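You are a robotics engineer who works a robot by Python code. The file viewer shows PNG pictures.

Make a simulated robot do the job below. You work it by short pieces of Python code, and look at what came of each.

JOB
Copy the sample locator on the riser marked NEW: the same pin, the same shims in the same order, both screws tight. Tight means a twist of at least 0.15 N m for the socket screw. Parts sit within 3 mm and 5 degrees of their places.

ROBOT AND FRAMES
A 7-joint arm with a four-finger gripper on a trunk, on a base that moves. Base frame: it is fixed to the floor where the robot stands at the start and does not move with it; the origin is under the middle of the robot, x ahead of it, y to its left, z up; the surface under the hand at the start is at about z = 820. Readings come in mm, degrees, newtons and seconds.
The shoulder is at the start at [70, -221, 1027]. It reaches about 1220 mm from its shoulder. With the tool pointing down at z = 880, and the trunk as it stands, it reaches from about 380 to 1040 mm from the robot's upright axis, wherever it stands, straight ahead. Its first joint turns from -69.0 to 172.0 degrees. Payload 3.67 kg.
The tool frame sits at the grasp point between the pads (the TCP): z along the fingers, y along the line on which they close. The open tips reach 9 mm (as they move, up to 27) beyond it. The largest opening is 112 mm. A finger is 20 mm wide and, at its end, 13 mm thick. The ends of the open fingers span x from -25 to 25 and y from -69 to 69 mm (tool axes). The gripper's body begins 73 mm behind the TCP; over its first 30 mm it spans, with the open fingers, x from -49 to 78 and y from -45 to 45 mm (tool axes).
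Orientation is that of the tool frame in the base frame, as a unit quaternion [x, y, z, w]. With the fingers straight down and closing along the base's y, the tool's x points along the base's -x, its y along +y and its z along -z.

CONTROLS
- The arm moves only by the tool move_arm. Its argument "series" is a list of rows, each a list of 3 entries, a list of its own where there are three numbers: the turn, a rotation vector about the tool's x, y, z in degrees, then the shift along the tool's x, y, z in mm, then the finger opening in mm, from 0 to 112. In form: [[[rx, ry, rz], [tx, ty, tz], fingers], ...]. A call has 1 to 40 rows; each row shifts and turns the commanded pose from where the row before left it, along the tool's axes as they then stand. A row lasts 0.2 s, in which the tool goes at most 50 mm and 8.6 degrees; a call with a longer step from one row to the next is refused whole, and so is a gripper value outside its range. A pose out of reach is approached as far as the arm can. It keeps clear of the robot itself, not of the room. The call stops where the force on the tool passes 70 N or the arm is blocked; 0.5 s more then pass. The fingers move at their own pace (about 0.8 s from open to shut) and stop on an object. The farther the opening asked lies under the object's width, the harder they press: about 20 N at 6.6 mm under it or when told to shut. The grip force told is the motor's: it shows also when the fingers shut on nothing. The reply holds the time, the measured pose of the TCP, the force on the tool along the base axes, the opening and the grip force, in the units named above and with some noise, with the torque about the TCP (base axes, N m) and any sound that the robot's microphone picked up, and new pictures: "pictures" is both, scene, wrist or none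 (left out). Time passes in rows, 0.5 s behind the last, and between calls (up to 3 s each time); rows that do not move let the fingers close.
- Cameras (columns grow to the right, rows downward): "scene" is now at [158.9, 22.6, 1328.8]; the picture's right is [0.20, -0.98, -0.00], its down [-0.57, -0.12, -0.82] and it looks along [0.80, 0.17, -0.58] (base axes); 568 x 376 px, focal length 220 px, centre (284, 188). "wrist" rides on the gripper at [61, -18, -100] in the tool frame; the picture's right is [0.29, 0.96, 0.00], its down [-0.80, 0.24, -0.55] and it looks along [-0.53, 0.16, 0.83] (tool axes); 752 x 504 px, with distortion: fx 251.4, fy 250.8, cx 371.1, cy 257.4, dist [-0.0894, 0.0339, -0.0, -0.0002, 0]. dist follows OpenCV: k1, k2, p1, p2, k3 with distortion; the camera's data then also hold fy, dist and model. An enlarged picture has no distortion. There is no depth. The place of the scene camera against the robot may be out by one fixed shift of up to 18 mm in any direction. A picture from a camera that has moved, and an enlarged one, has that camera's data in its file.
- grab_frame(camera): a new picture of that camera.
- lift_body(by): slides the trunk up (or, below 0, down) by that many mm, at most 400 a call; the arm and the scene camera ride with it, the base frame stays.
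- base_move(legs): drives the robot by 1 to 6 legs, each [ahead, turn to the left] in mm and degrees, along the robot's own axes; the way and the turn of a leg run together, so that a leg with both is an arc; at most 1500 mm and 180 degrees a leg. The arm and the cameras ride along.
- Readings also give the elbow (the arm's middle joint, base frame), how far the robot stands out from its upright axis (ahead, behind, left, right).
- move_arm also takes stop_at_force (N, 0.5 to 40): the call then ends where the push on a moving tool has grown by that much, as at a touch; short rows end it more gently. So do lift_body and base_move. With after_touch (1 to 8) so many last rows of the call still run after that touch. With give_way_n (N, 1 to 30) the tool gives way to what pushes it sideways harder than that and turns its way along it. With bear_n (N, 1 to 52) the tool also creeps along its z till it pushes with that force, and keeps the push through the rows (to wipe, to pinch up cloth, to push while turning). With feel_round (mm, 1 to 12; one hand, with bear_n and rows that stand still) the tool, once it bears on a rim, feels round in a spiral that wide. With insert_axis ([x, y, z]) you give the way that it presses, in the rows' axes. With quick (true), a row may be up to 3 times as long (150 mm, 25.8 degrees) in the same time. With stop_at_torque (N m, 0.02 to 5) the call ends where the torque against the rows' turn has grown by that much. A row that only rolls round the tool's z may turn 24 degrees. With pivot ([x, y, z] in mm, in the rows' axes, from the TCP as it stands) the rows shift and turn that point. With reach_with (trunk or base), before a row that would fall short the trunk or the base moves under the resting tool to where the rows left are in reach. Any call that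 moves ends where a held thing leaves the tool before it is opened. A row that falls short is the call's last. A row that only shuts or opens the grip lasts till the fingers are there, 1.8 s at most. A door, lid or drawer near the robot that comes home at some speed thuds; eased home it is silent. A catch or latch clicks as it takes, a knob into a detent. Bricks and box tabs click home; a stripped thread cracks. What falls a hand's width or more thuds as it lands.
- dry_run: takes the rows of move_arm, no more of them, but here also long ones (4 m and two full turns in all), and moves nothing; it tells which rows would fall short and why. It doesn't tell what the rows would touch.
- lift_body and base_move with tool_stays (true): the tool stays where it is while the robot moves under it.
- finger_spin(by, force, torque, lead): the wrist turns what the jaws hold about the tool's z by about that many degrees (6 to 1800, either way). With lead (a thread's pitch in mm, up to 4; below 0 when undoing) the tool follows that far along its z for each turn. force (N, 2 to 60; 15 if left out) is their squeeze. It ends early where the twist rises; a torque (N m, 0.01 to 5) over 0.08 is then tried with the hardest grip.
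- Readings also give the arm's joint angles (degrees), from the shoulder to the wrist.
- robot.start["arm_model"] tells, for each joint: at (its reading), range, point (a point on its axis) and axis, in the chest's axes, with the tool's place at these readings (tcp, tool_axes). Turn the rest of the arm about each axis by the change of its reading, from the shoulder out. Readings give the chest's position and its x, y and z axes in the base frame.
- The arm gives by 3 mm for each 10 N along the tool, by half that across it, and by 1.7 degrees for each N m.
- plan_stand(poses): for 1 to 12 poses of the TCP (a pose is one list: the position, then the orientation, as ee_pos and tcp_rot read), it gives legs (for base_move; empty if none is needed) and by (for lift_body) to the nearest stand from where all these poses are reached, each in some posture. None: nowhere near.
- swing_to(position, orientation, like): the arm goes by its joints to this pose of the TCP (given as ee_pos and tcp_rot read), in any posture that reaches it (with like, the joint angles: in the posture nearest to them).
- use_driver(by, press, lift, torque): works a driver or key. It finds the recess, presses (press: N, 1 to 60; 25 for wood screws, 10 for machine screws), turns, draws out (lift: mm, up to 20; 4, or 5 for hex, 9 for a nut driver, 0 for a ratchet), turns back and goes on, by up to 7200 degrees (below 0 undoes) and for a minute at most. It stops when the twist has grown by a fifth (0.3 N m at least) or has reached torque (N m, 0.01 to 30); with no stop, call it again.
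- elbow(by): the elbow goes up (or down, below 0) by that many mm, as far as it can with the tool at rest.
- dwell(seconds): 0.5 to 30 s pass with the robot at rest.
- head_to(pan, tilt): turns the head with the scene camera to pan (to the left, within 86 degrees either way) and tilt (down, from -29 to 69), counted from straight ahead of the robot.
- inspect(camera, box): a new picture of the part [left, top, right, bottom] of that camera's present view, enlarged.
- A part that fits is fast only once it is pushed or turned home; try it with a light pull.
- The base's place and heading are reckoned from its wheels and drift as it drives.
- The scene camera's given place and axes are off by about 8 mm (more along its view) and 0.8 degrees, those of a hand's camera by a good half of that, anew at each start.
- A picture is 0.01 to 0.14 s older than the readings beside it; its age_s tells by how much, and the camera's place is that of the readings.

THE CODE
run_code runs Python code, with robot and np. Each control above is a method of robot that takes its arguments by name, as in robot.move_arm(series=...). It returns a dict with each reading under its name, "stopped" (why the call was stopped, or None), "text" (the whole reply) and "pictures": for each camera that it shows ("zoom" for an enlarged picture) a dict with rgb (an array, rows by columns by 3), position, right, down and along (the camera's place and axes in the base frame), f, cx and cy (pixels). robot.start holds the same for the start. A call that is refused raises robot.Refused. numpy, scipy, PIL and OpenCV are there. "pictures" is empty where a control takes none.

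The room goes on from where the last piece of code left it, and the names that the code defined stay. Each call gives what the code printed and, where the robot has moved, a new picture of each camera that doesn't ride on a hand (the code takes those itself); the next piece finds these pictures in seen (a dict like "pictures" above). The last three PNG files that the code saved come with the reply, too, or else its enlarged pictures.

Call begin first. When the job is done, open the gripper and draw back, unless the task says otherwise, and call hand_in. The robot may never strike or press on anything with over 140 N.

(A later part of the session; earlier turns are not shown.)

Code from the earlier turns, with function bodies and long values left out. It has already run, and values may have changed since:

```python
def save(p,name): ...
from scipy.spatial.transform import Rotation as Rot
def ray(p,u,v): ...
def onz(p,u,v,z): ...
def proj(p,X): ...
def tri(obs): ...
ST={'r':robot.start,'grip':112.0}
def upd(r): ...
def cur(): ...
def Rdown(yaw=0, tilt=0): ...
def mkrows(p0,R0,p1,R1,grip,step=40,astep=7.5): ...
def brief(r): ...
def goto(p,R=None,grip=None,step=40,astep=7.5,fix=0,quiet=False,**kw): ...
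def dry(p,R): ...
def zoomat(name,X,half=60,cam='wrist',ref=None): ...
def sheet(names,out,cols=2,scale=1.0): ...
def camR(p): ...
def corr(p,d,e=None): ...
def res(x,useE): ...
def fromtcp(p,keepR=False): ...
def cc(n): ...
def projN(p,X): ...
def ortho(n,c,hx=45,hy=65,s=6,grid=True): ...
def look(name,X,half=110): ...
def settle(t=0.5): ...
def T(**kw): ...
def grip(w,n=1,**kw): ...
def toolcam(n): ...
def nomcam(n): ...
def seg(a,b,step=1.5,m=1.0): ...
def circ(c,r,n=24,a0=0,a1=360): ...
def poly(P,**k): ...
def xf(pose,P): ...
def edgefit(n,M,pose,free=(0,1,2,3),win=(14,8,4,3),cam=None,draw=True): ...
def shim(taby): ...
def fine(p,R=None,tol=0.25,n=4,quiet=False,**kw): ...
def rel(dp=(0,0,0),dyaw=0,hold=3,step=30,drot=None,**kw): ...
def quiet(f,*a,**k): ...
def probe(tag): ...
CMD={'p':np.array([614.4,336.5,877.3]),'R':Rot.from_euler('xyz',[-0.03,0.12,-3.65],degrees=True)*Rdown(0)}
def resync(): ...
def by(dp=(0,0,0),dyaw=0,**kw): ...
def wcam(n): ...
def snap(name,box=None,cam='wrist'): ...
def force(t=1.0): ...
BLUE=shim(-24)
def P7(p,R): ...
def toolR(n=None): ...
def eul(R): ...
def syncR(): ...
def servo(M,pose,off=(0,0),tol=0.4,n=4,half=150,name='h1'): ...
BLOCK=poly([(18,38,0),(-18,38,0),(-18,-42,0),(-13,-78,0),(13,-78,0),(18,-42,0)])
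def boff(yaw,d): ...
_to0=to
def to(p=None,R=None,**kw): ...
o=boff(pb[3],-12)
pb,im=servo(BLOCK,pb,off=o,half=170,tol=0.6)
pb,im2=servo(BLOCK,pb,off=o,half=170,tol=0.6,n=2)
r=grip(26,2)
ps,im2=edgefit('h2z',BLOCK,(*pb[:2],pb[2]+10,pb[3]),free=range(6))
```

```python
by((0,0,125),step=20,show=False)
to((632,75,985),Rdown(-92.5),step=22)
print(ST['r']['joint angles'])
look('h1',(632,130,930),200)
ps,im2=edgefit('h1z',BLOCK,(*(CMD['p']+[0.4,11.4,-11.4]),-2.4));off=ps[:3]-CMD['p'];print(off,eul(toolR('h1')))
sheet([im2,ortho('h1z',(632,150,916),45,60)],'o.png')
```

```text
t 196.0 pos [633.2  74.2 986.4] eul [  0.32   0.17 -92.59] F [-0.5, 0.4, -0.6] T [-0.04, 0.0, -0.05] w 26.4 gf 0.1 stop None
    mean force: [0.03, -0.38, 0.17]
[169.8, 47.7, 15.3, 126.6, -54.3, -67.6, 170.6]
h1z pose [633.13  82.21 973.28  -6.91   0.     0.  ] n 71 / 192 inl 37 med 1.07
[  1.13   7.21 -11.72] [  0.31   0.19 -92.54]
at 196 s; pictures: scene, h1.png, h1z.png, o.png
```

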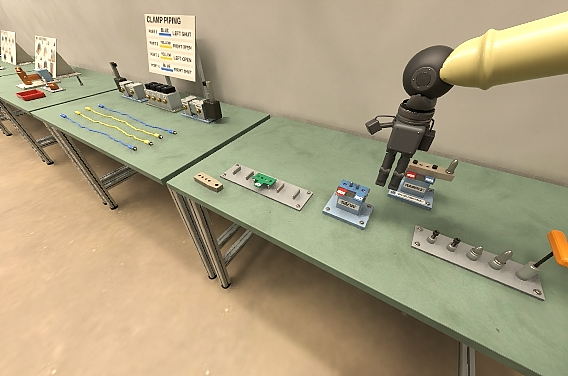

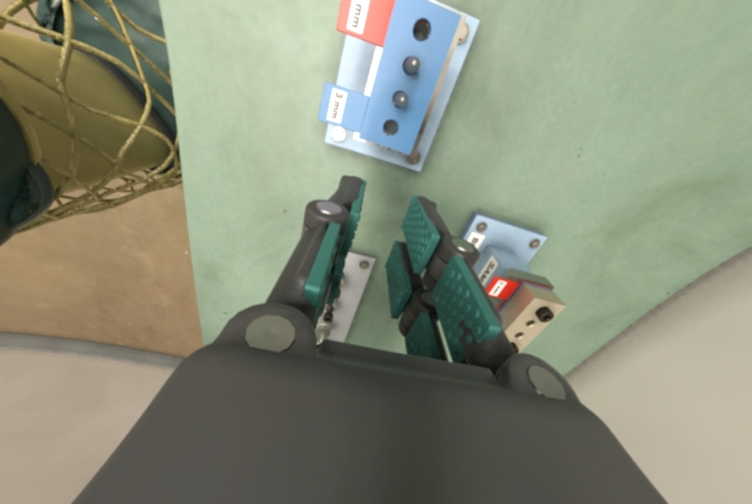

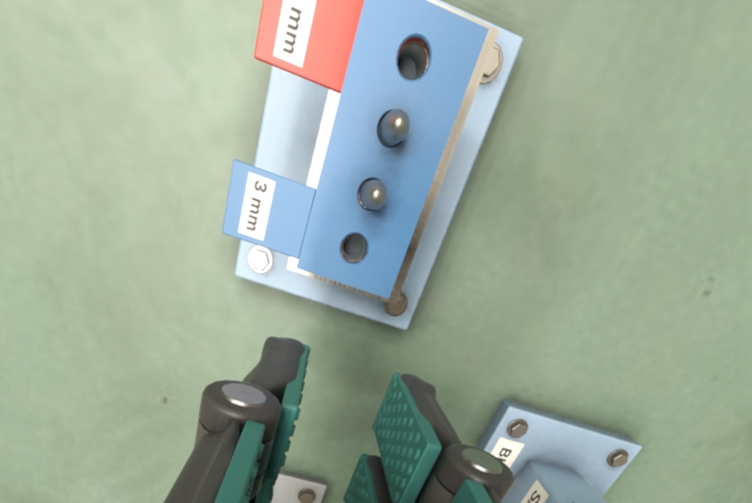

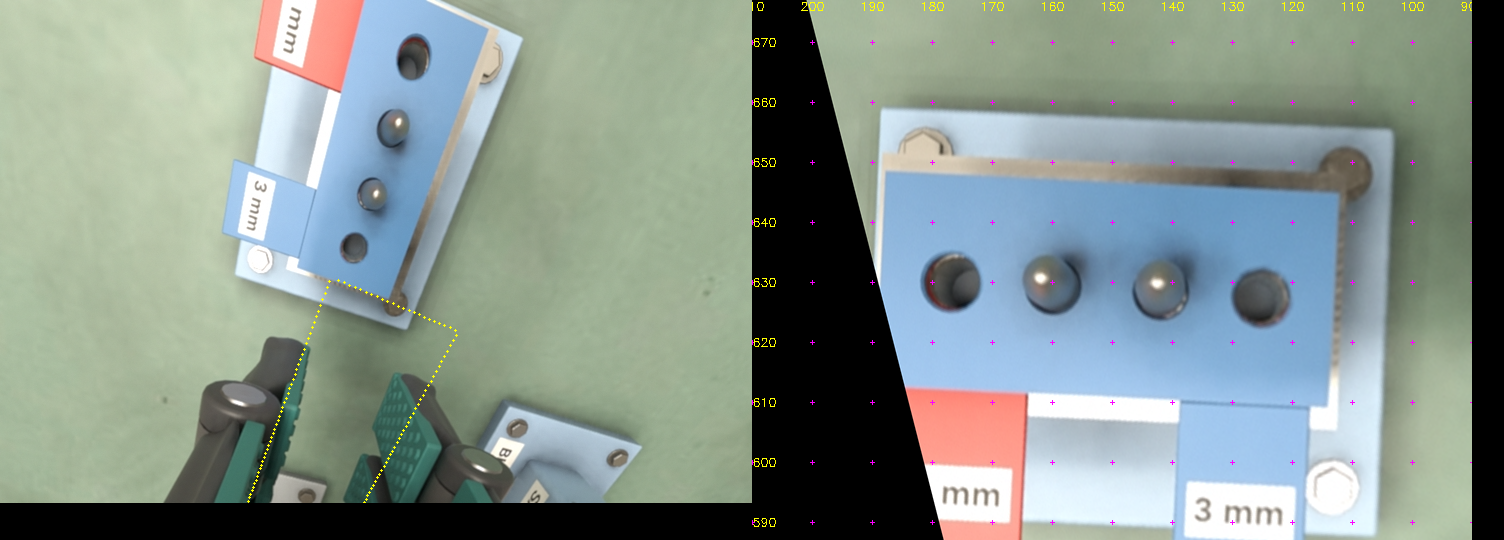

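```python
def to(p=None,R=None,**kw):
    r=_to0(p,R,**kw)
    if r['stopped'] and not kw.get('show',True): print('STOP',r['stopped'])
    for l in r['text'].split('\n'):
        if not kw.get('show',True) and any(k in l for k in('sound','heard')): print('   ',l)
    if 'out of reach' in r['text']:
        print([l for l in r['text'].split('\n') if 'out of reach' in l]);resync();raise RuntimeError('short')
    if r['stopped'] and 'stop_at_force' not in kw and 'stop_at_torque' not in kw: raise RuntimeError(r['stopped'])
    return r
print(ST['r']['text'])
pr,im=edgefit('h1z',BLUE,(628.8,151,916,-2.6));RPB=pr.copy()
grip(60,1)
to((600,350,1000),Rdown(-85),show=False)
to((521,618,930),Rdown(-90))
look('h1',(521,617,843),170)
pb,im=edgefit('h1z',BLOCK,(522,630,842.5,-6),win=(35,20,10,5,3))
zoomat('hz',(521,617,835),48,cam='scene')
sheet([im,'hz'],'o.png')
```

```text
t: 196.0
ee_pos: [633.2, 74.2, 986.4]
tcp_rot: [0.723, 0.691, 0.003, 0.001]
ft_force: [-0.5, 0.4, -0.6]
mean force: [0.03, -0.38, 0.17]
ft_torque: [-0.04, 0.0, -0.05]
width: 26.4
gripper_force: 0.1
joint angles: [169.8, 47.7, 15.3, 126.6, -54.3, -67.6, 170.6]
elbow: [504.8, -366.8, 1368.2]
joints allow a turn about the tool's z of: [0.0, -350.0]
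trunk travel left (down, up): [-474.0, 366.0]
robot x, y, heading: [0.6, -0.2, 39.0]
stands out: [603.0, 280.0, 300.0, 698.0]
chest position: [0.7, 0.0, 1024.5]
chest axes: [[0.7793, 0.6266, -0.0001], [-0.6266, 0.7793, 0.0], [0.0001, 0.0, 1.0]]
head pan, tilt: [-10.0, 40.1]
h1z pose [630.09 150.71 914.67  -2.75   0.     0.  ] n 217 / 228 inl 189 med 0.3
t 201.5 pos [520.5 616.7 931.5] eul [  0.32   0.16 -90.  ] F [-0.1, 0.1, 0.2] T [0.03, 0.0, -0.01] w 60.7 gf 0.1 stop None
    mean force: [-0.21, 0.45, 0.13]
h1z pose [527.47 633.27 840.61  -6.67   0.     0.  ] n 192 / 192 inl 192 med 0.02
at 202 s; pictures: scene, h1z.png, hz.png, o.png
```

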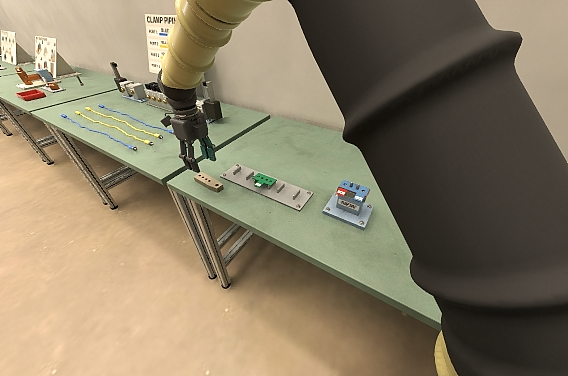

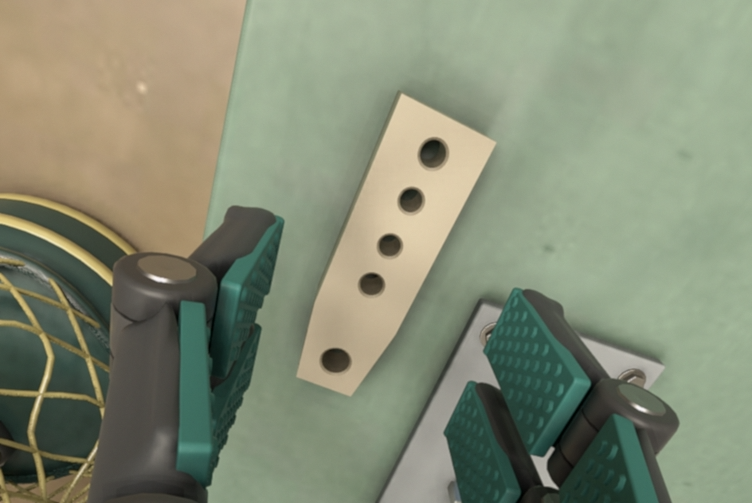

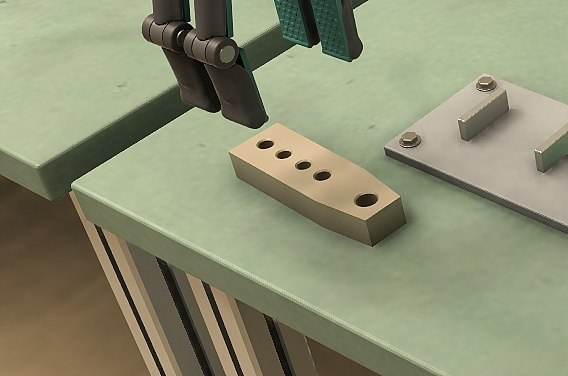

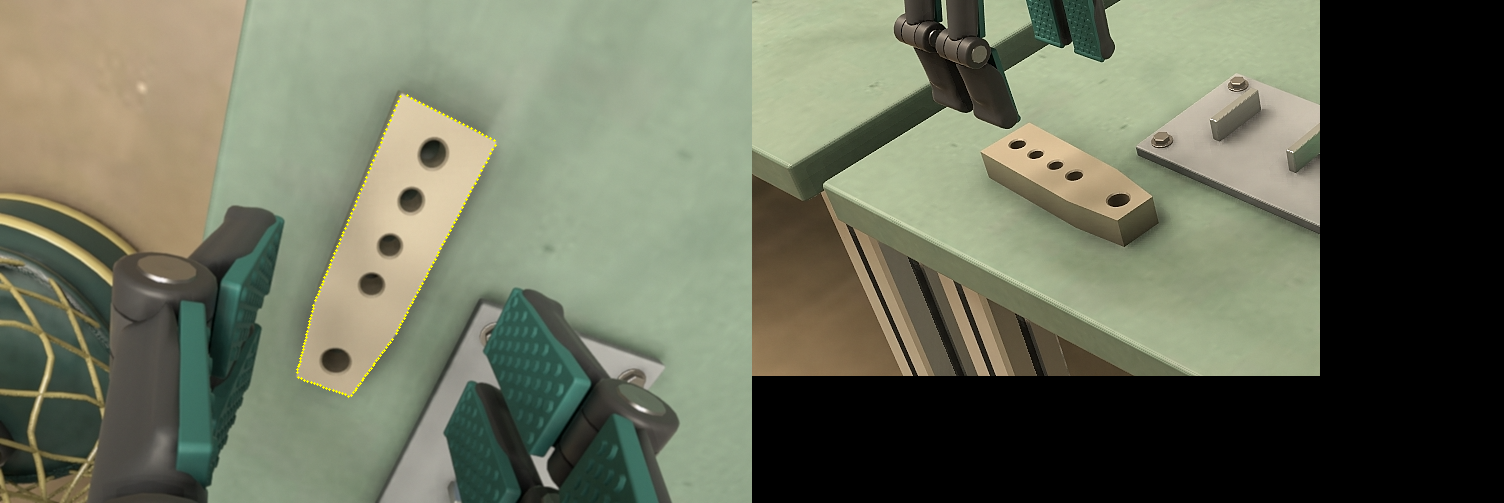

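```python
to((527,620,935),Rdown(0),show=False)
to((526,620,920),Rdown(83.3))
print(ST['r']['joint angles'])
look('h1',(526,610,843),170)
pb,im=edgefit('h1z',BLOCK,(527,633,841.5,-6.67),win=(35,20,10,5,3))
o=boff(pb[3],-15)
print(dry((*(pb[:2]+o),850),Rdown(90+pb[3])))
syncR()
to((*(pb[:2]+o),878),Rdown(90+pb[3]),step=15)
pb,im2=servo(BLOCK,pb,off=o,half=200,tol=0.6)
sheet([im,im2],'o.png')
```

```text
t 207.6 pos [526.5 619.4 921.9] eul [ 0.01 -0.16 83.35] F [-0.8, 0.7, 0.1] T [0.01, 0.0, -0.01] w 60.7 gf 0.0 stop None
    mean force: [0.28, -0.13, 0.13]
[121.0, 3.4, 56.4, 77.3, -50.6, -70.9, 13.1]
h1z pose [526.31 631.8  839.83  -6.64   0.     0.  ] n 192 / 192 inl 192 med 0.24
every row is in reach
!! reading off cmd by [2.62 0.2  3.9 ]
t 208.8 pos [527.2 617.1 881.9] eul [ 0.01 -0.16 83.35] F [0.2, -0.6, -0.6] T [0.0, 0.01, -0.03] w 60.7 gf 0.0 stop None
    mean force: [-0.22, 0.01, -0.01]
h1z pose [524.66 631.67 838.96  -6.83   0.     0.  ] n 192 / 192 inl 192 med 0.25
h1z pose [525.13 631.91 838.97  -6.74   0.     0.  ] n 192 / 192 inl 192 med 0.25
  resid [0.47 0.23] rel z -39.02605274381949 eul [ 0.02 -0.17 83.22]
at 210 s; pictures: scene, h1.png, h1z.png, o.png
```

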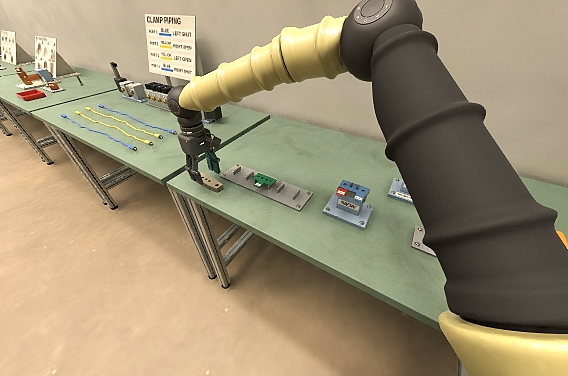

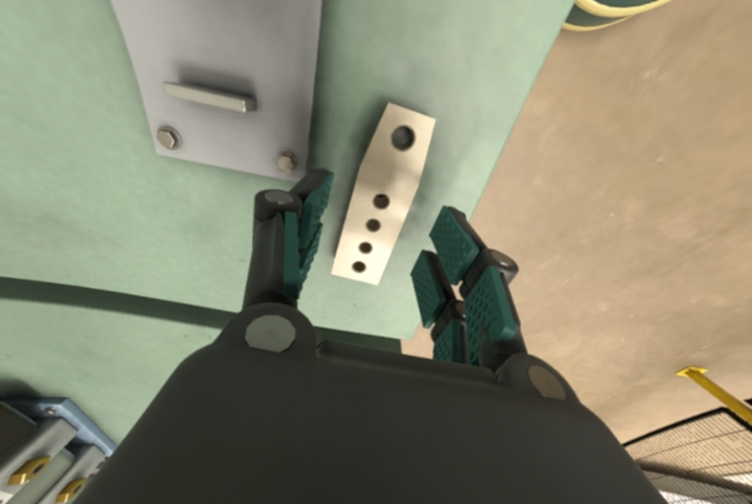

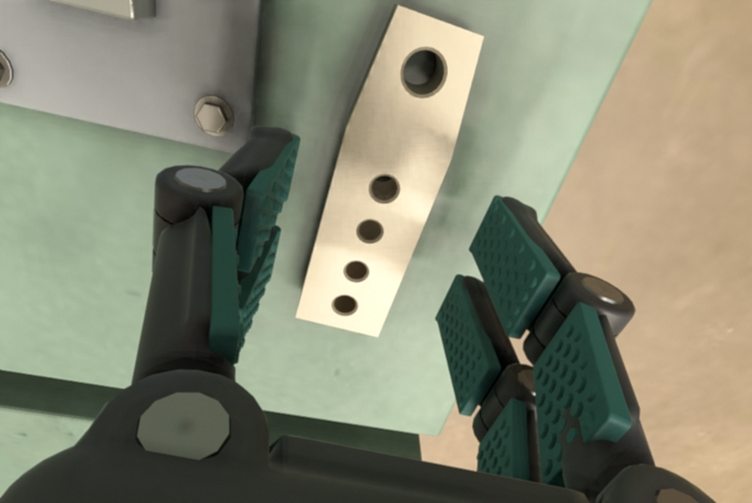

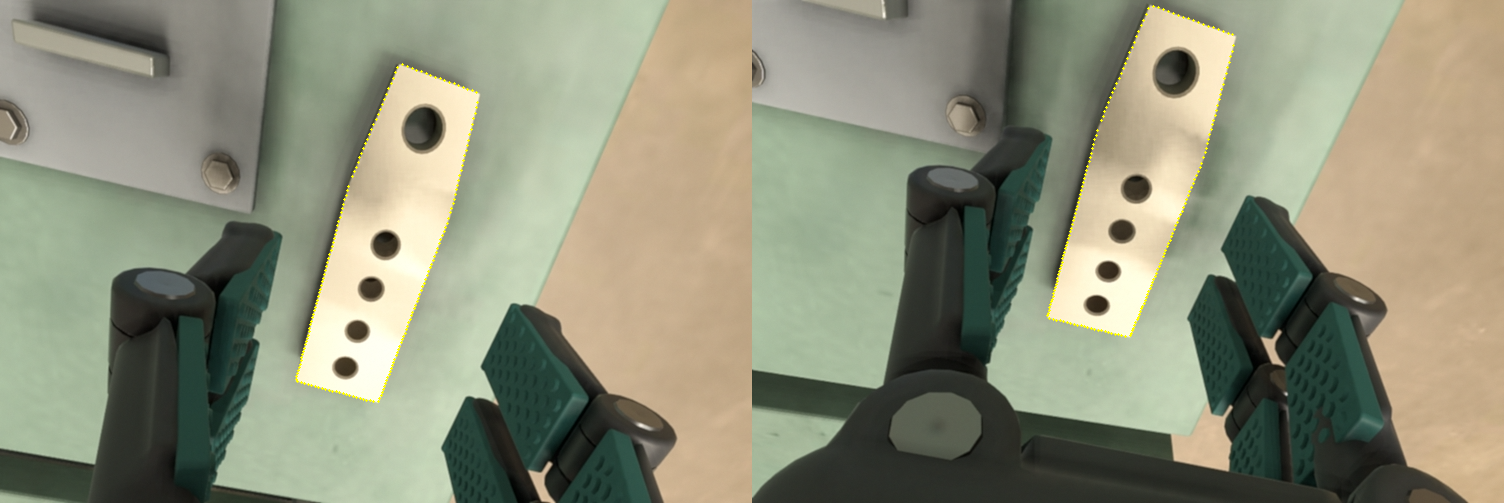

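```python
dd=np.array([1.5,0,3]);CMD['p']=CMD['p']+dd;pb[:3]+=dd
grip(48,1)
to((*CMD['p'][:2],pb[2]+13),step=6,stop_at_force=4)
pb,im2=servo(BLOCK,pb,off=o,half=200,tol=0.6,n=2)
r=by((0,0,-10),step=1,stop_at_force=3)
force()
look('h1',pb[:3],200);p2,im=edgefit('h1z',BLOCK,pb[:4]);print('top rel',p2[:3]-CMD['p'])
```

```text
t 211.9 pos [522.7 617.5 853.4] eul [ 0.01 -0.16 83.27] F [-0.1, 0.2, -0.8] T [0.0, 0.0, -0.01] w 48.6 gf 0.1 stop None
    mean force: [0.14, 0.31, -0.15]
h1z pose [528.39 630.49 843.35  -6.66   0.     0.  ] n 168 / 192 inl 168 med 0.23
h1z pose [528.73 630.78 842.18  -6.64   0.     0.  ] n 172 / 192 inl 170 med 0.23
  resid [0.33 0.3 ] rel z -12.7969161865268 eul [-0.07 -0.11 83.34]
t 215.1 pos [526.9 614.2 846. ] eul [ 0.01 -0.16 83.35] F [-0.2, 0.8, 1.2] T [-0.03, 0.0, 0.02] w 48.6 gf 0.0 stop stopped in row 11: the force on the tool changed by as much as was asked; the commanded pose now lies on the row's line, as far along as the tool got
mean F [-0.02, 0.31, 0.66] T [0.0, -0.02, -0.03] pos [526.9, 614.1, 846.0]
h1z pose [526.88 630.11 841.21  -6.6    0.     0.  ] n 168 / 192 inl 167 med 0.23
top rel [-0.02 15.91 -4.79]
at 216 s; pictures: scene, h1.png, h1z.png
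```

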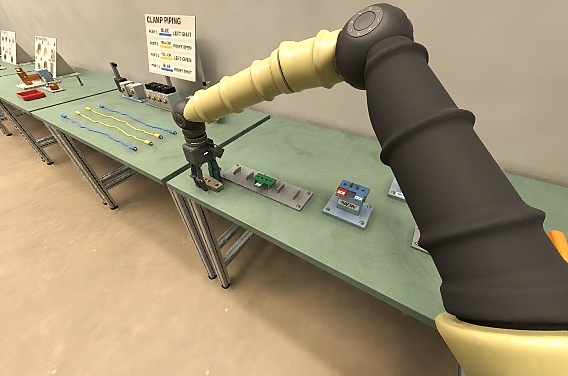

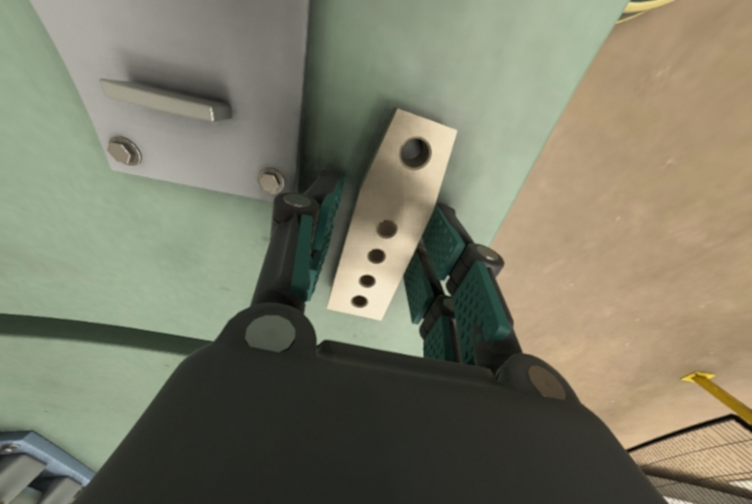

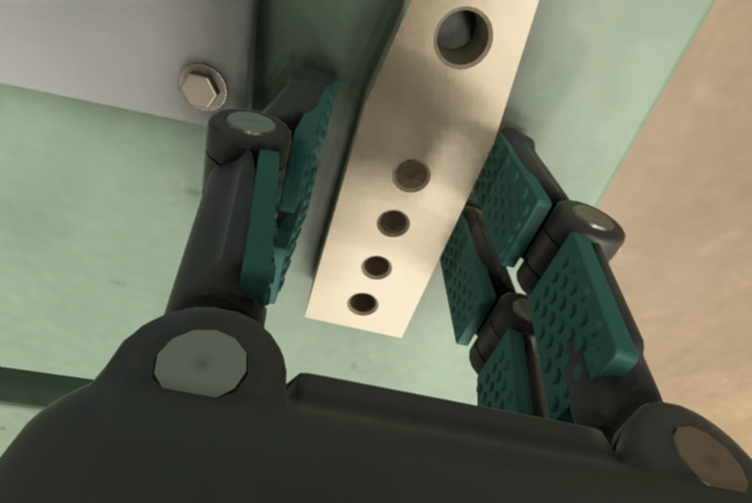

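```python
by((0,0,2),show=False);by((-1.8,0.3,4.5))
r=grip(38,1);r=grip(0,1);r=grip(0,3);brief(r)
def relblock(name='h1',yaw=None,guess=(1.8,15.9,-9),free=(0,1,2,3)):
    g=CMD['p']+np.array(guess);look(name,g+[0,-15,0],200)
    y=eul(toolR(name))[2]-90
    p2,im=quiet(edgefit,name+'z',BLOCK,(*g,y),free=free);print('   block rel',p2[:3]-CMD['p'],p2[3:],'tool',eul(toolR(name)));return p2,im
relblock()
for i in range(6):
    r=by((0,0,-1),hold=4,show=False);print(r['mean force'],r['ft_torque'],r['width'],r['gripper_force']);relblock()
    if r['mean force'][2]>14: break
```

```text
t 217.6 pos [525.8 614.2 852.6] eul [ 0.01 -0.16 83.27] F [0.5, 0.2, 0.1] T [-0.03, 0.02, -0.01] w 48.6 gf 0.1 stop None
    mean force: [-0.42, -0.3, -0.17]
t 219.4 pos [526.3 614.1 853.1] eul [ 0.17 -0.15 83.27] F [-0.3, -1.8, -0.3] T [0.23, -0.05, 0.0] w 36.0 gf 19.9 stop None
   block rel [  2.07  15.78 -11.12] [-6.56  0.    0.  ] tool [ 0.14 -0.16 83.29]
[0.04, -0.35, 2.59] [-0.29, 0.08, 0.1] 36.0 19.4
   block rel [  2.04  15.81 -11.11] [-6.49  0.    0.  ] tool [ 0.14 -0.21 83.34]
[1.62, 1.54, 5.13] [0.35, -0.13, -0.14] 36.0 20.4
   block rel [  2.07  15.85 -11.06] [-6.52  0.    0.  ] tool [ 0.08 -0.33 83.29]
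[0.57, -2.51, 7.12] [0.1, 0.05, -0.13] 36.0 19.9
   block rel [  2.07  15.83 -10.98] [-6.57  0.    0.  ] tool [ 0.1  -0.25 83.25]
!! reading off cmd by [-0.6  1.6  4.6]
[-0.29, -0.61, 8.36] [0.14, -0.11, -0.03] 36.0 19.8
   block rel [  2.06  15.87 -10.94] [-6.54  0.    0.  ] tool [ 0.1  -0.3  83.27]
!! reading off cmd by [-0.6  1.6  5.5]
[0.2, -2.66, 10.72] [0.19, 0.03, 0.01] 36.0 19.9
   block rel [  2.07  15.83 -10.88] [-6.55  0.    0.  ] tool [ 0.09 -0.28 83.27]
!! reading off cmd by [-0.6  1.6  6.5]
[0.48, -3.25, 12.63] [-0.12, 0.05, 0.14] 36.0 20.0
   block rel [  2.08  15.82 -10.87] [-6.56  0.    0.  ] tool [ 0.06 -0.28 83.25]
at 226 s; pictures: scene, h1.png, h1z.png
```

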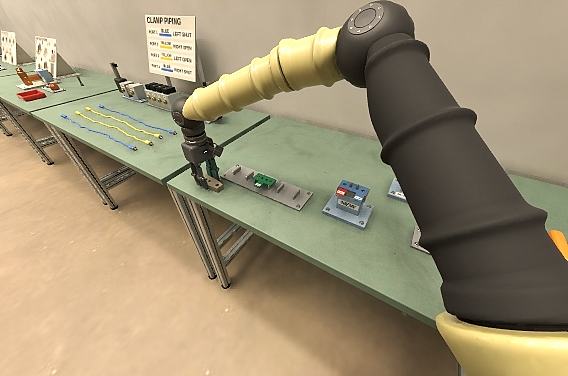

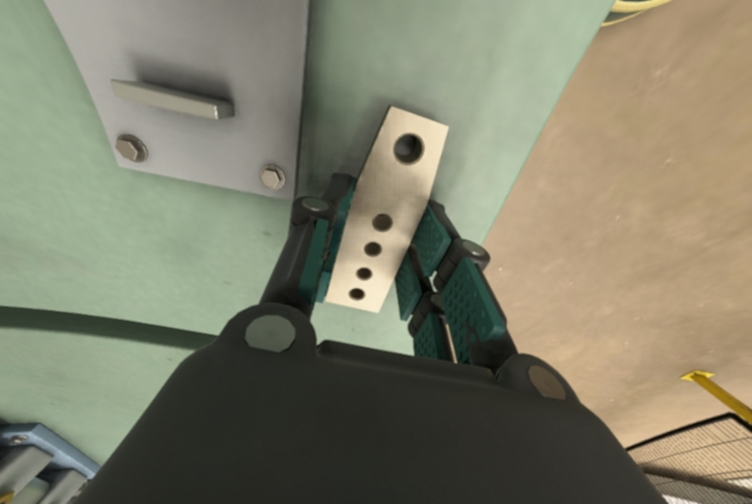

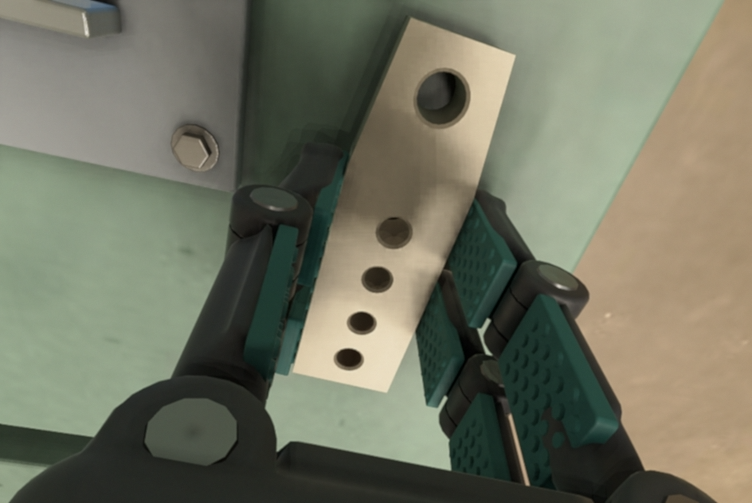

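```python
by((0,0,6),step=2)
grip(46,2)
by((0,0,-3.5),step=1.5)
relblock(guess=(2,15.8,-7.5))
r=grip(38,1);r=grip(0,1);r=grip(0,3);brief(r)
relblock(guess=(2,15.8,-7.5))
by((0,0,6),step=1.5)
for i in range(4):
    relblock(guess=(2,15.8,-7.5),free=range(6));force(3)
```

```text
t 227.1 pos [524.9 614.8 851.7] eul [ 0.01 -0.16 83.35] F [0.5, -0.1, 0.0] T [0.32, -0.08, -0.06] w 36.0 gf 20.0 stop None
    mean force: [0.53, 0.35, 1.01]
t 229.2 pos [525.7 615.1 849.7] eul [ 0.01 -0.16 83.35] F [0.4, 0.6, 0.1] T [-0.03, -0.01, 0.0] w 45.9 gf 0.0 stop None
    mean force: [0.3, 0.27, 0.13]
   block rel [ 1.96 15.01 -7.88] [-6.56  0.    0.  ] tool [ 0.02 -0.18 83.22]
t 231.1 pos [526.2 615.1 849.4] eul [-0.08 -0.09 83.27] F [-1.0, 0.1, 1.0] T [-0.26, 0.09, 0.01] w 35.9 gf 19.6 stop None
   block rel [ 2.   14.88 -7.52] [-6.61  0.    0.  ] tool [ 0.05 -0.16 83.23]
t 232.4 pos [525.  615.6 853.7] eul [ 0.01 -0.16 83.27] F [0.7, -1.0, -5.8] T [-0.01, -0.01, 0.01] w 35.9 gf 19.5 stop None
    mean force: [-0.15, 0.33, -5.38]
   block rel [ 1.99 14.94 -7.52] [-6.51 -0.25  0.51] tool [ 0.11 -0.15 83.27]
mean F [-0.03, -0.16, -5.69] T [-0.06, -0.02, -0.02] pos [525.0, 615.5, 853.5]
   block rel [ 2.01 14.91 -7.5 ] [-6.52 -0.3   0.51] tool [ 0.11 -0.14 83.28]
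mean F [-0.05, -0.01, -5.66] T [-0.01, -0.02, 0.01] pos [525.0, 615.5, 853.5]
   block rel [ 2.01 14.91 -7.49] [-6.52 -0.31  0.48] tool [ 0.11 -0.15 83.27]
mean F [0.04, 0.07, -5.55] T [-0.02, 0.05, 0.0] pos [525.0, 615.5, 853.4]
   block rel [ 2.01 14.91 -7.49] [-6.52 -0.33  0.45] tool [ 0.11 -0.14 83.27]
mean F [0.02, 0.01, -5.43] T [-0.02, -0.03, -0.01] pos [525.0, 615.5, 853.4]
at 244 s; pictures: scene, h1.png, h1z.png
```

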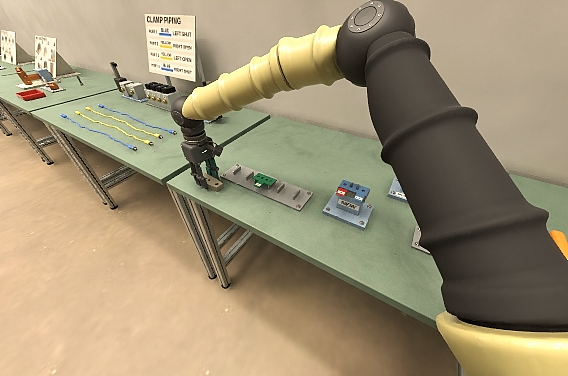

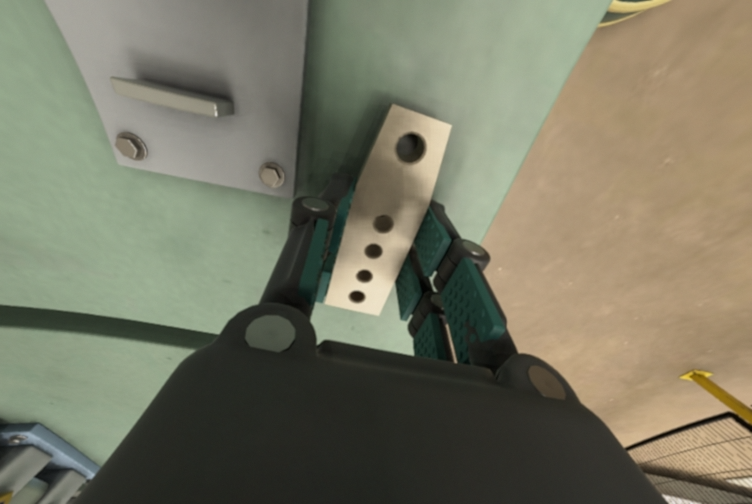

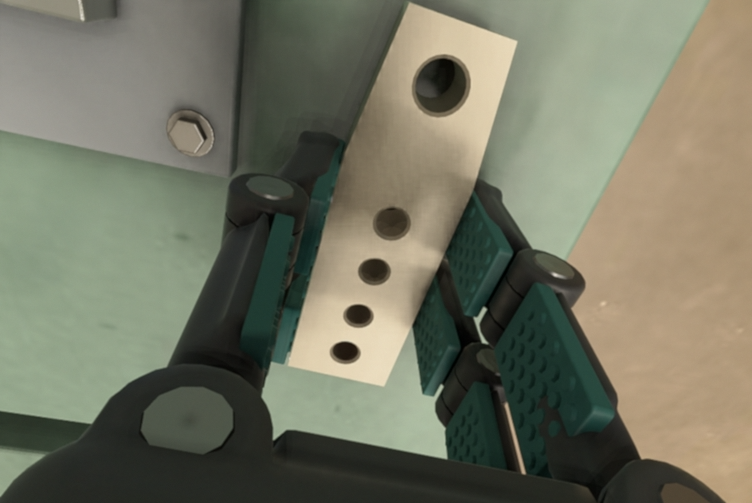

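```python
def smooth(p,R=None,vmax=10,amax=3,**kw):
    p=np.array(p,float);p0,R0=CMD['p'],CMD['R'];R=R0 if R is None else R
    rv=(R0.inv()*R).as_rotvec();L=np.linalg.norm(p-p0)
    n=int(max(4,np.ceil(L*1.57/vmax),np.ceil(np.degrees(np.linalg.norm(rv))*1.57/amax)))
    if n>38:
        k=int(np.ceil(n/38))
        for i in range(1,k+1): r=smooth(p0+(p-p0)*i/k,R0*Rot.from_rotvec(rv*i/k),vmax*1.03,amax*1.03,**kw)
        return r
    s=(1-np.cos(np.linspace(0,np.pi,n+1)))/2;rows=[]
    for i in range(n):
        Ri=R0*Rot.from_rotvec(rv*s[i]);ds=s[i+1]-s[i]
        rows.append([list(map(float,np.degrees(rv*ds))),list(map(float,Ri.inv().apply((p-p0)*ds))),float(ST['grip'])])
    rows+=[[[0,0,0],[0,0,0],float(ST['grip'])]]*2
    r=upd(robot.move_arm(series=rows,**kw));brief(r)
    for l in r['text'].split('\n'):
        if any(k in l for k in('sound','heard','out of reach')): print('   ',l)
    if r['stopped'] or 'out of reach' in r['text']:
        resync();raise RuntimeError(r['text'])
    CMD['p']=p;CMD['R']=R;return r
print(dry((700,450,895),Rdown(87)),dry((632,135,990),Rdown(87.3)))
smooth(CMD['p']+[0,0,38],vmax=4);relblock(guess=(2,15,-7.5))
smooth((700,500,CMD['p'][2]),Rdown(87.3),vmax=10);relblock(guess=(1,15,-7.5))
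smooth((700,320,CMD['p'][2]),vmax=10);relblock(guess=(1,15,-7.5))
```

```text
every row is in reach every row is in reach
t 247.9 pos [527.2 616.5 892.8] eul [ 0.01 -0.16 83.27] F [0.6, 0.0, -6.3] T [0.0, -0.01, -0.02] w 35.9 gf 19.7 stop None
   block rel [ 1.94 14.96 -7.64] [-6.62  0.    0.  ] tool [ 0.03 -0.18 83.21]
t 255.0 pos [699.9 501.1 893.3] eul [ 0.08  0.08 87.41] F [-0.4, -1.0, -5.3] T [0.04, -0.01, -0.03] w 35.9 gf 20.3 stop None
   block rel [ 0.87 15.02 -7.93] [-2.59  0.    0.  ] tool [ 0.13  0.15 87.37]
t 261.3 pos [699.8 320.9 892.3] eul [ 0.08  0.08 87.41] F [-0.1, 0.4, -6.0] T [-0.04, -0.01, 0.04] w 35.9 gf 20.2 stop None
   block rel [ 0.83 15.02 -7.89] [-2.5  0.   0. ] tool [ 0.16  0.12 87.39]
at 261 s; pictures: scene, h1.png, h1z.png
```

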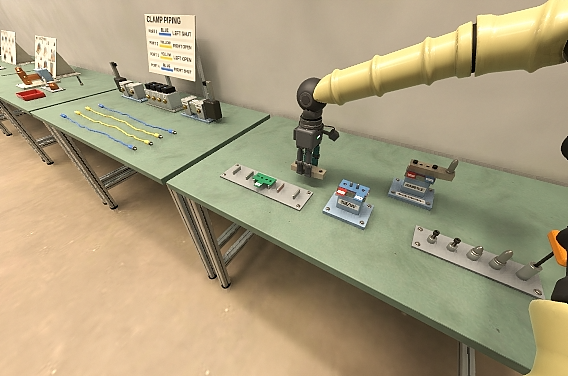

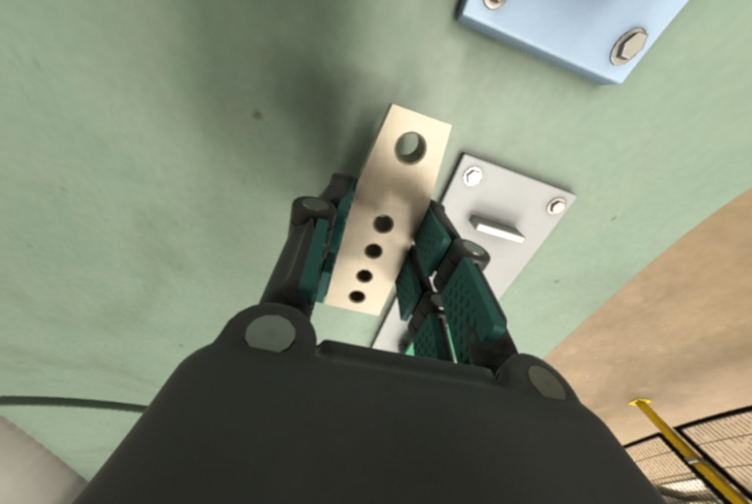

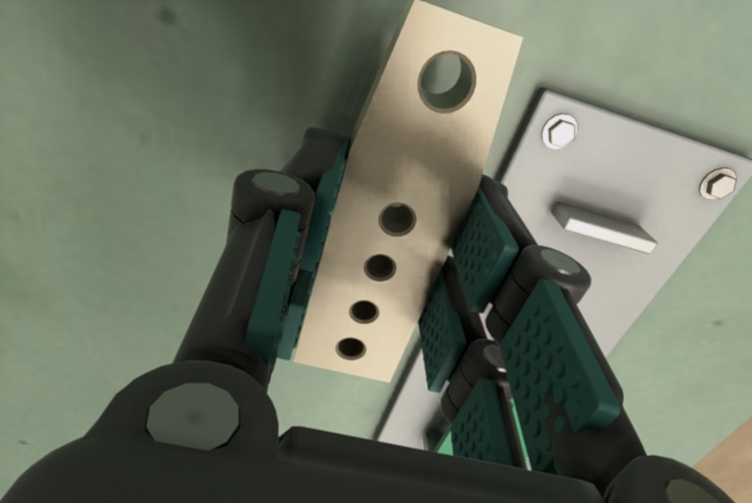

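```python
smooth((700,320,972),vmax=6)
smooth((678,185,972),vmax=10)
pbk,im2=relblock(guess=(1,15,-7.8))
look('h2',(632,151,916),170)
pr,im=edgefit('h2z',BLUE,RPB[:4],win=(20,10,5,3))
sheet([im,'h2'],'o.png')
```

```text
t 266.0 pos [698.4 320.6 971.9] eul [ 0.08  0.08 87.41] F [0.4, 0.6, -5.1] T [0.05, -0.02, 0.01] w 35.9 gf 20.1 stop None
t 270.9 pos [676.3 186.  973.3] eul [ 0.08  0.08 87.41] F [0.8, -0.4, -4.9] T [-0.02, 0.01, -0.01] w 35.9 gf 19.7 stop None
   block rel [ 0.82 14.97 -7.81] [-2.42  0.    0.  ] tool [ 0.12  0.09 87.48]
h2z pose [632.67 149.79 914.67  -2.71   0.     0.  ] n 160 / 228 inl 121 med 0.51
at 271 s; pictures: scene, h2.png, h2z.png, o.png
```

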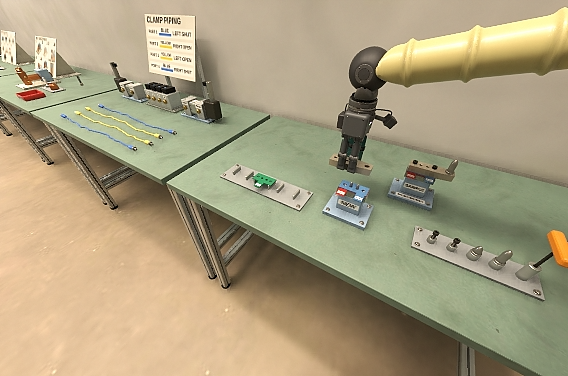

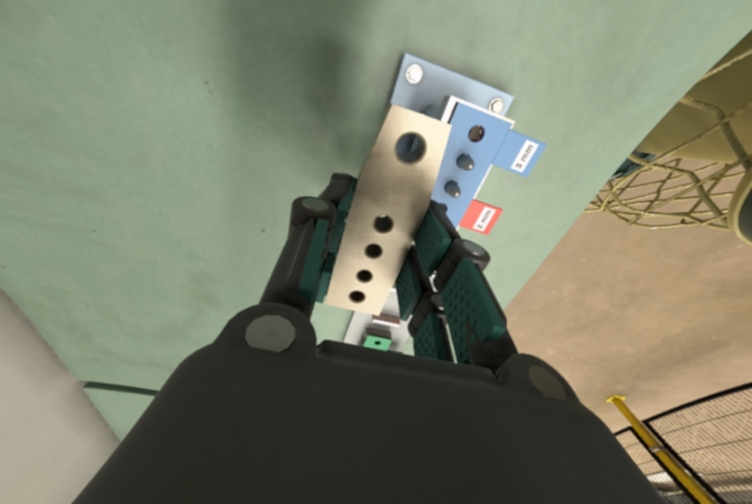

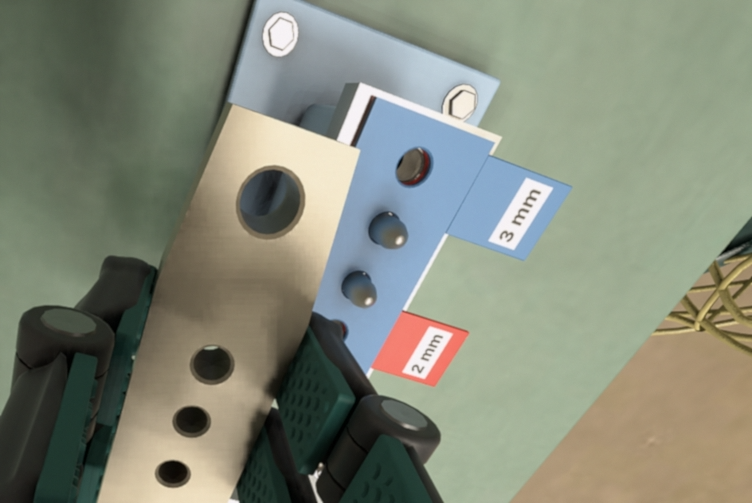

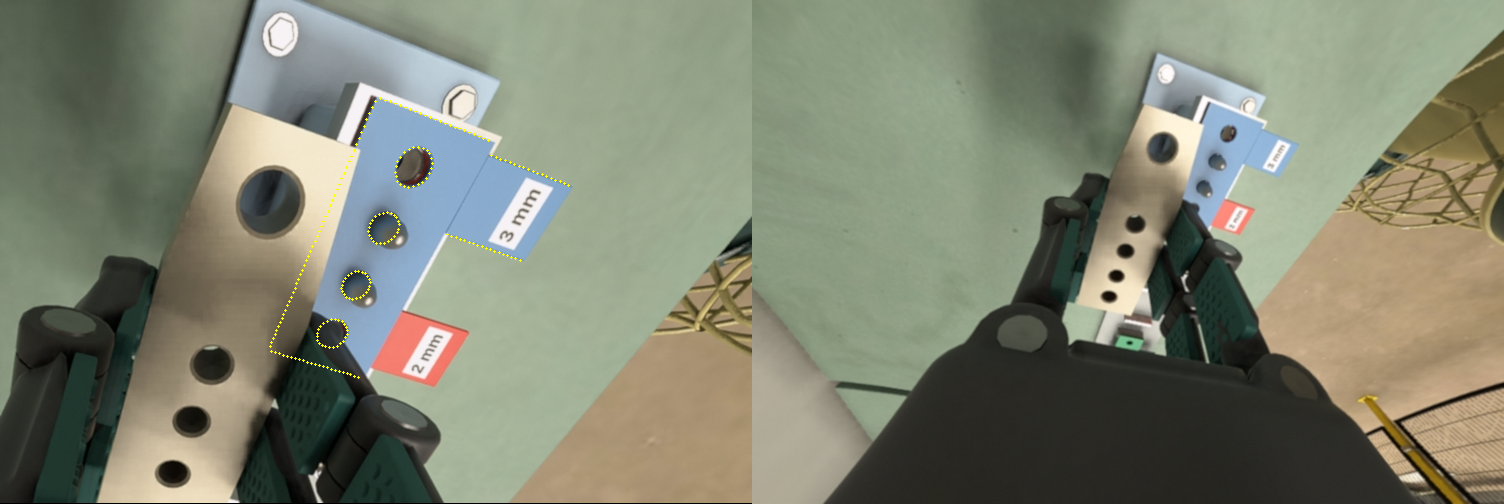

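```python
TABS=np.vstack([seg((-18,-35,0),(-46,-35,0)),seg((-18,-13,0),(-46,-13,0)),seg((-46,-35,0),(-46,-13,0)),
 seg((-19,35,-3),(-46,35,-3)),seg((-19,13,-3),(-46,13,-3)),seg((-46,35,-3),(-46,13,-3))])
STACK=np.vstack([TABS,seg((-18,-12,0),(-18,12,0)),seg((-18,-38,0),(18,-38,0)),seg((18,-38,0),(18,-22,0)),circ((0,-26,0),5)])
pr,im=edgefit('h2z',STACK,pr[:4],win=(6,4,3))
off=pbk[:3]-CMD['p']
smooth((pr[0]-off[0],pr[1]-off[1],972),vmax=6)
smooth((*CMD['p'][:2],963),vmax=3)
pbk,im2=relblock(guess=(1,15,-7.8))
look('h2',(625,140,916),170)
pr2,im3=edgefit('h2z',TABS,pr[:4],free=(0,1),win=(8,5,3))
zoomat('hz',(632,140,930),48,cam='scene')
sheet([im,im3,'hz','h2'],'o.png')
```

```text
h2z pose [632.23 149.74 913.72  -2.76   0.     0.  ] n 169 / 170 inl 156 med 0.37
t 275.0 pos [630.7 136.2 972.6] eul [ 0.08  0.08 87.41] F [-0.3, 0.1, -5.6] T [0.01, 0.02, -0.02] w 35.9 gf 20.1 stop None
t 276.5 pos [630.5 134.  962.5] eul [ 0.08  0.08 87.41] F [0.0, -0.5, -5.5] T [0.0, -0.02, -0.06] w 35.9 gf 20.2 stop None
   block rel [ 0.84 15.05 -7.83] [-2.52  0.    0.  ] tool [ 0.28  0.13 87.4 ]
h2z pose [632.03 149.66 913.72  -2.76   0.     0.  ] n 28 / 98 inl 19 med 0.62
at 277 s; pictures: scene, h2z.png, hz.png, o.png
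```

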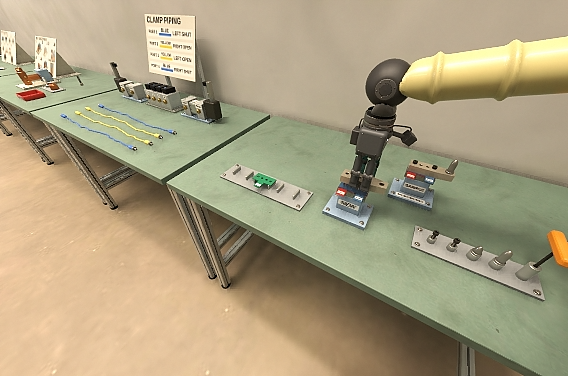

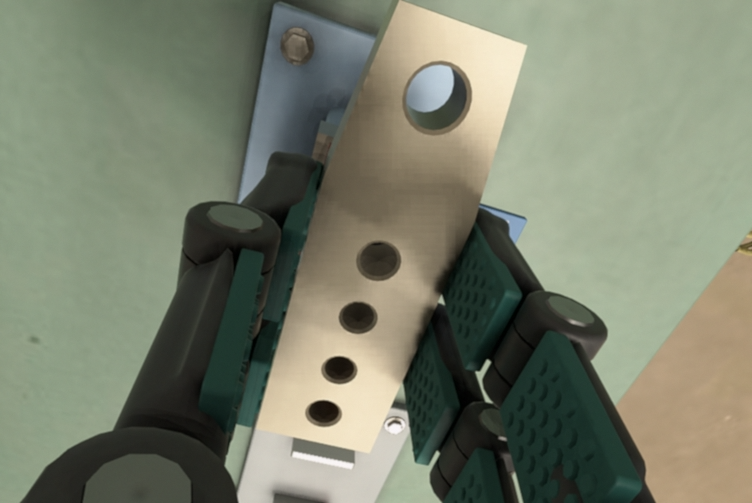

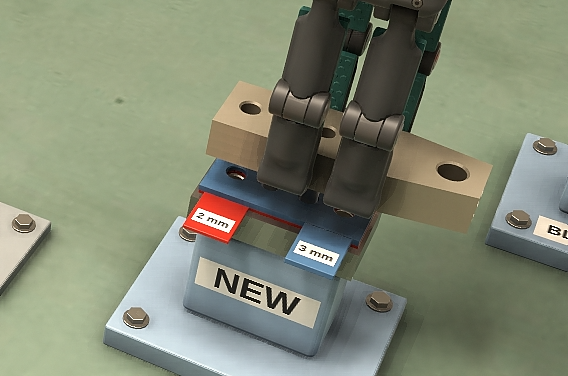

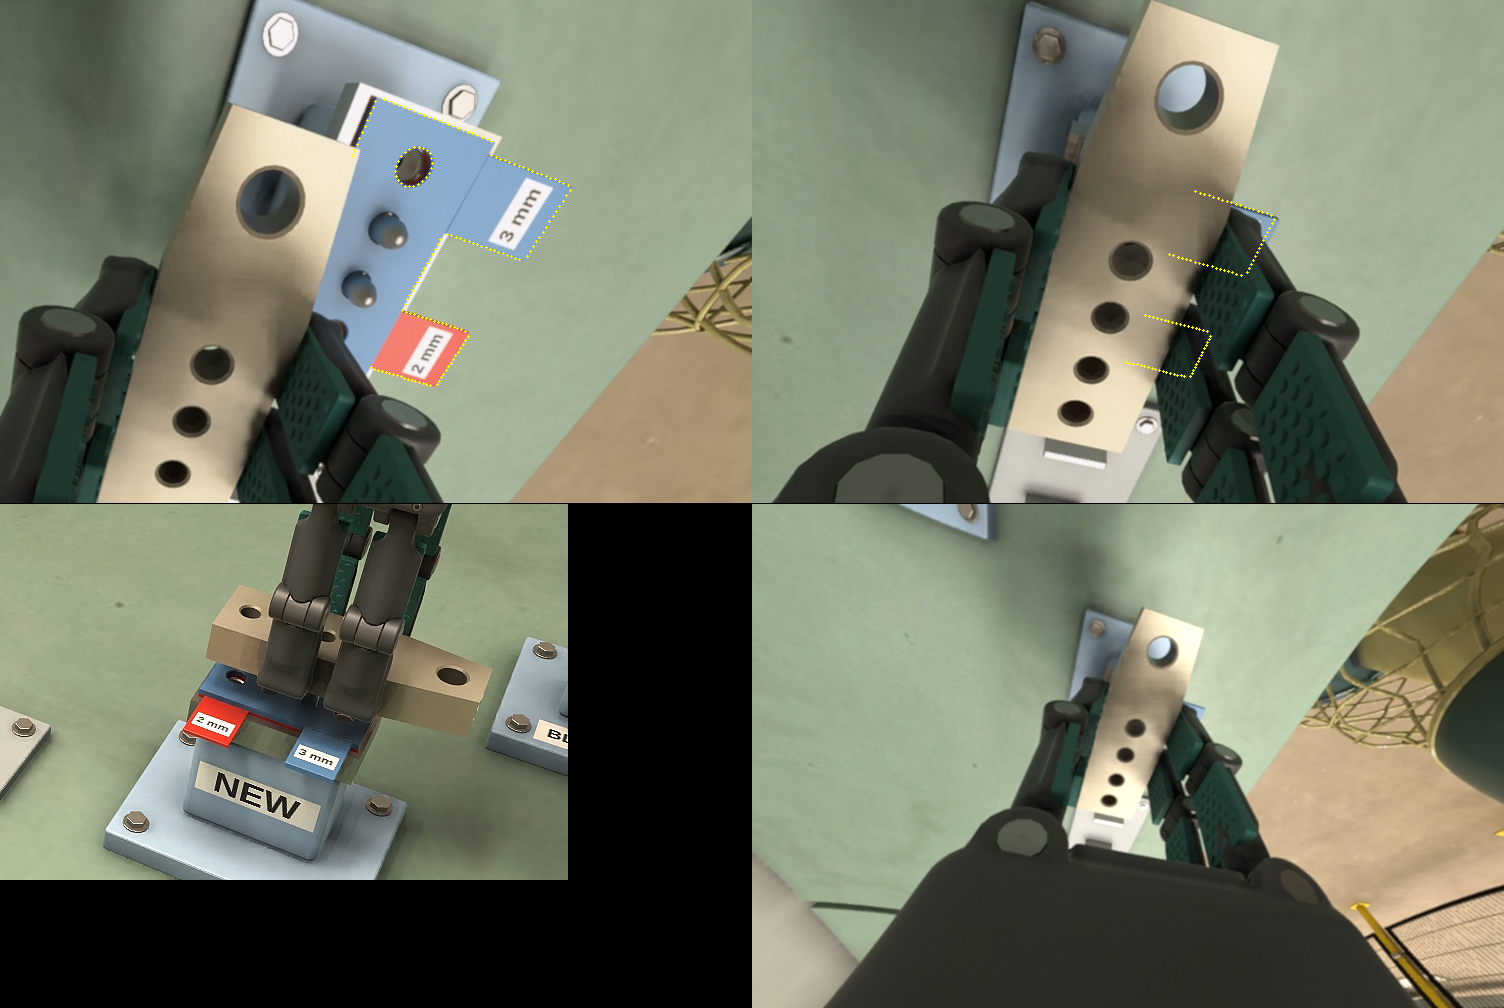

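```python
z0=CMD['p'][2]
r=by((-0.2,0,-18),step=1.2,stop_at_force=5)
force();print('down',z0-CMD['p'][2])
pbk,im2=relblock(guess=(1,15,-7.8),free=range(6))
zoomat('hz',(632,140,925),48,cam='scene')
sheet([im2,'hz'],'o.png')
```

```text
t 280.9 pos [630.2 135.  946.9] eul [ 0.08  0.24 87.41] F [1.7, -0.9, -7.1] T [-0.01, 0.01, -0.04] w 35.9 gf 19.7 stop None
    mean force: [0.35, -0.92, -5.91]
mean F [1.32, -1.15, -5.83] T [0.0, 0.0, -0.04] pos [630.1, 135.0, 946.9]
down 18.0
   block rel [ 1.17 15.05 -6.99] [-2.23 -1.41  0.9 ] tool [ 0.13  0.06 87.29]
at 282 s; pictures: scene, h1z.png, hz.png, o.png
```

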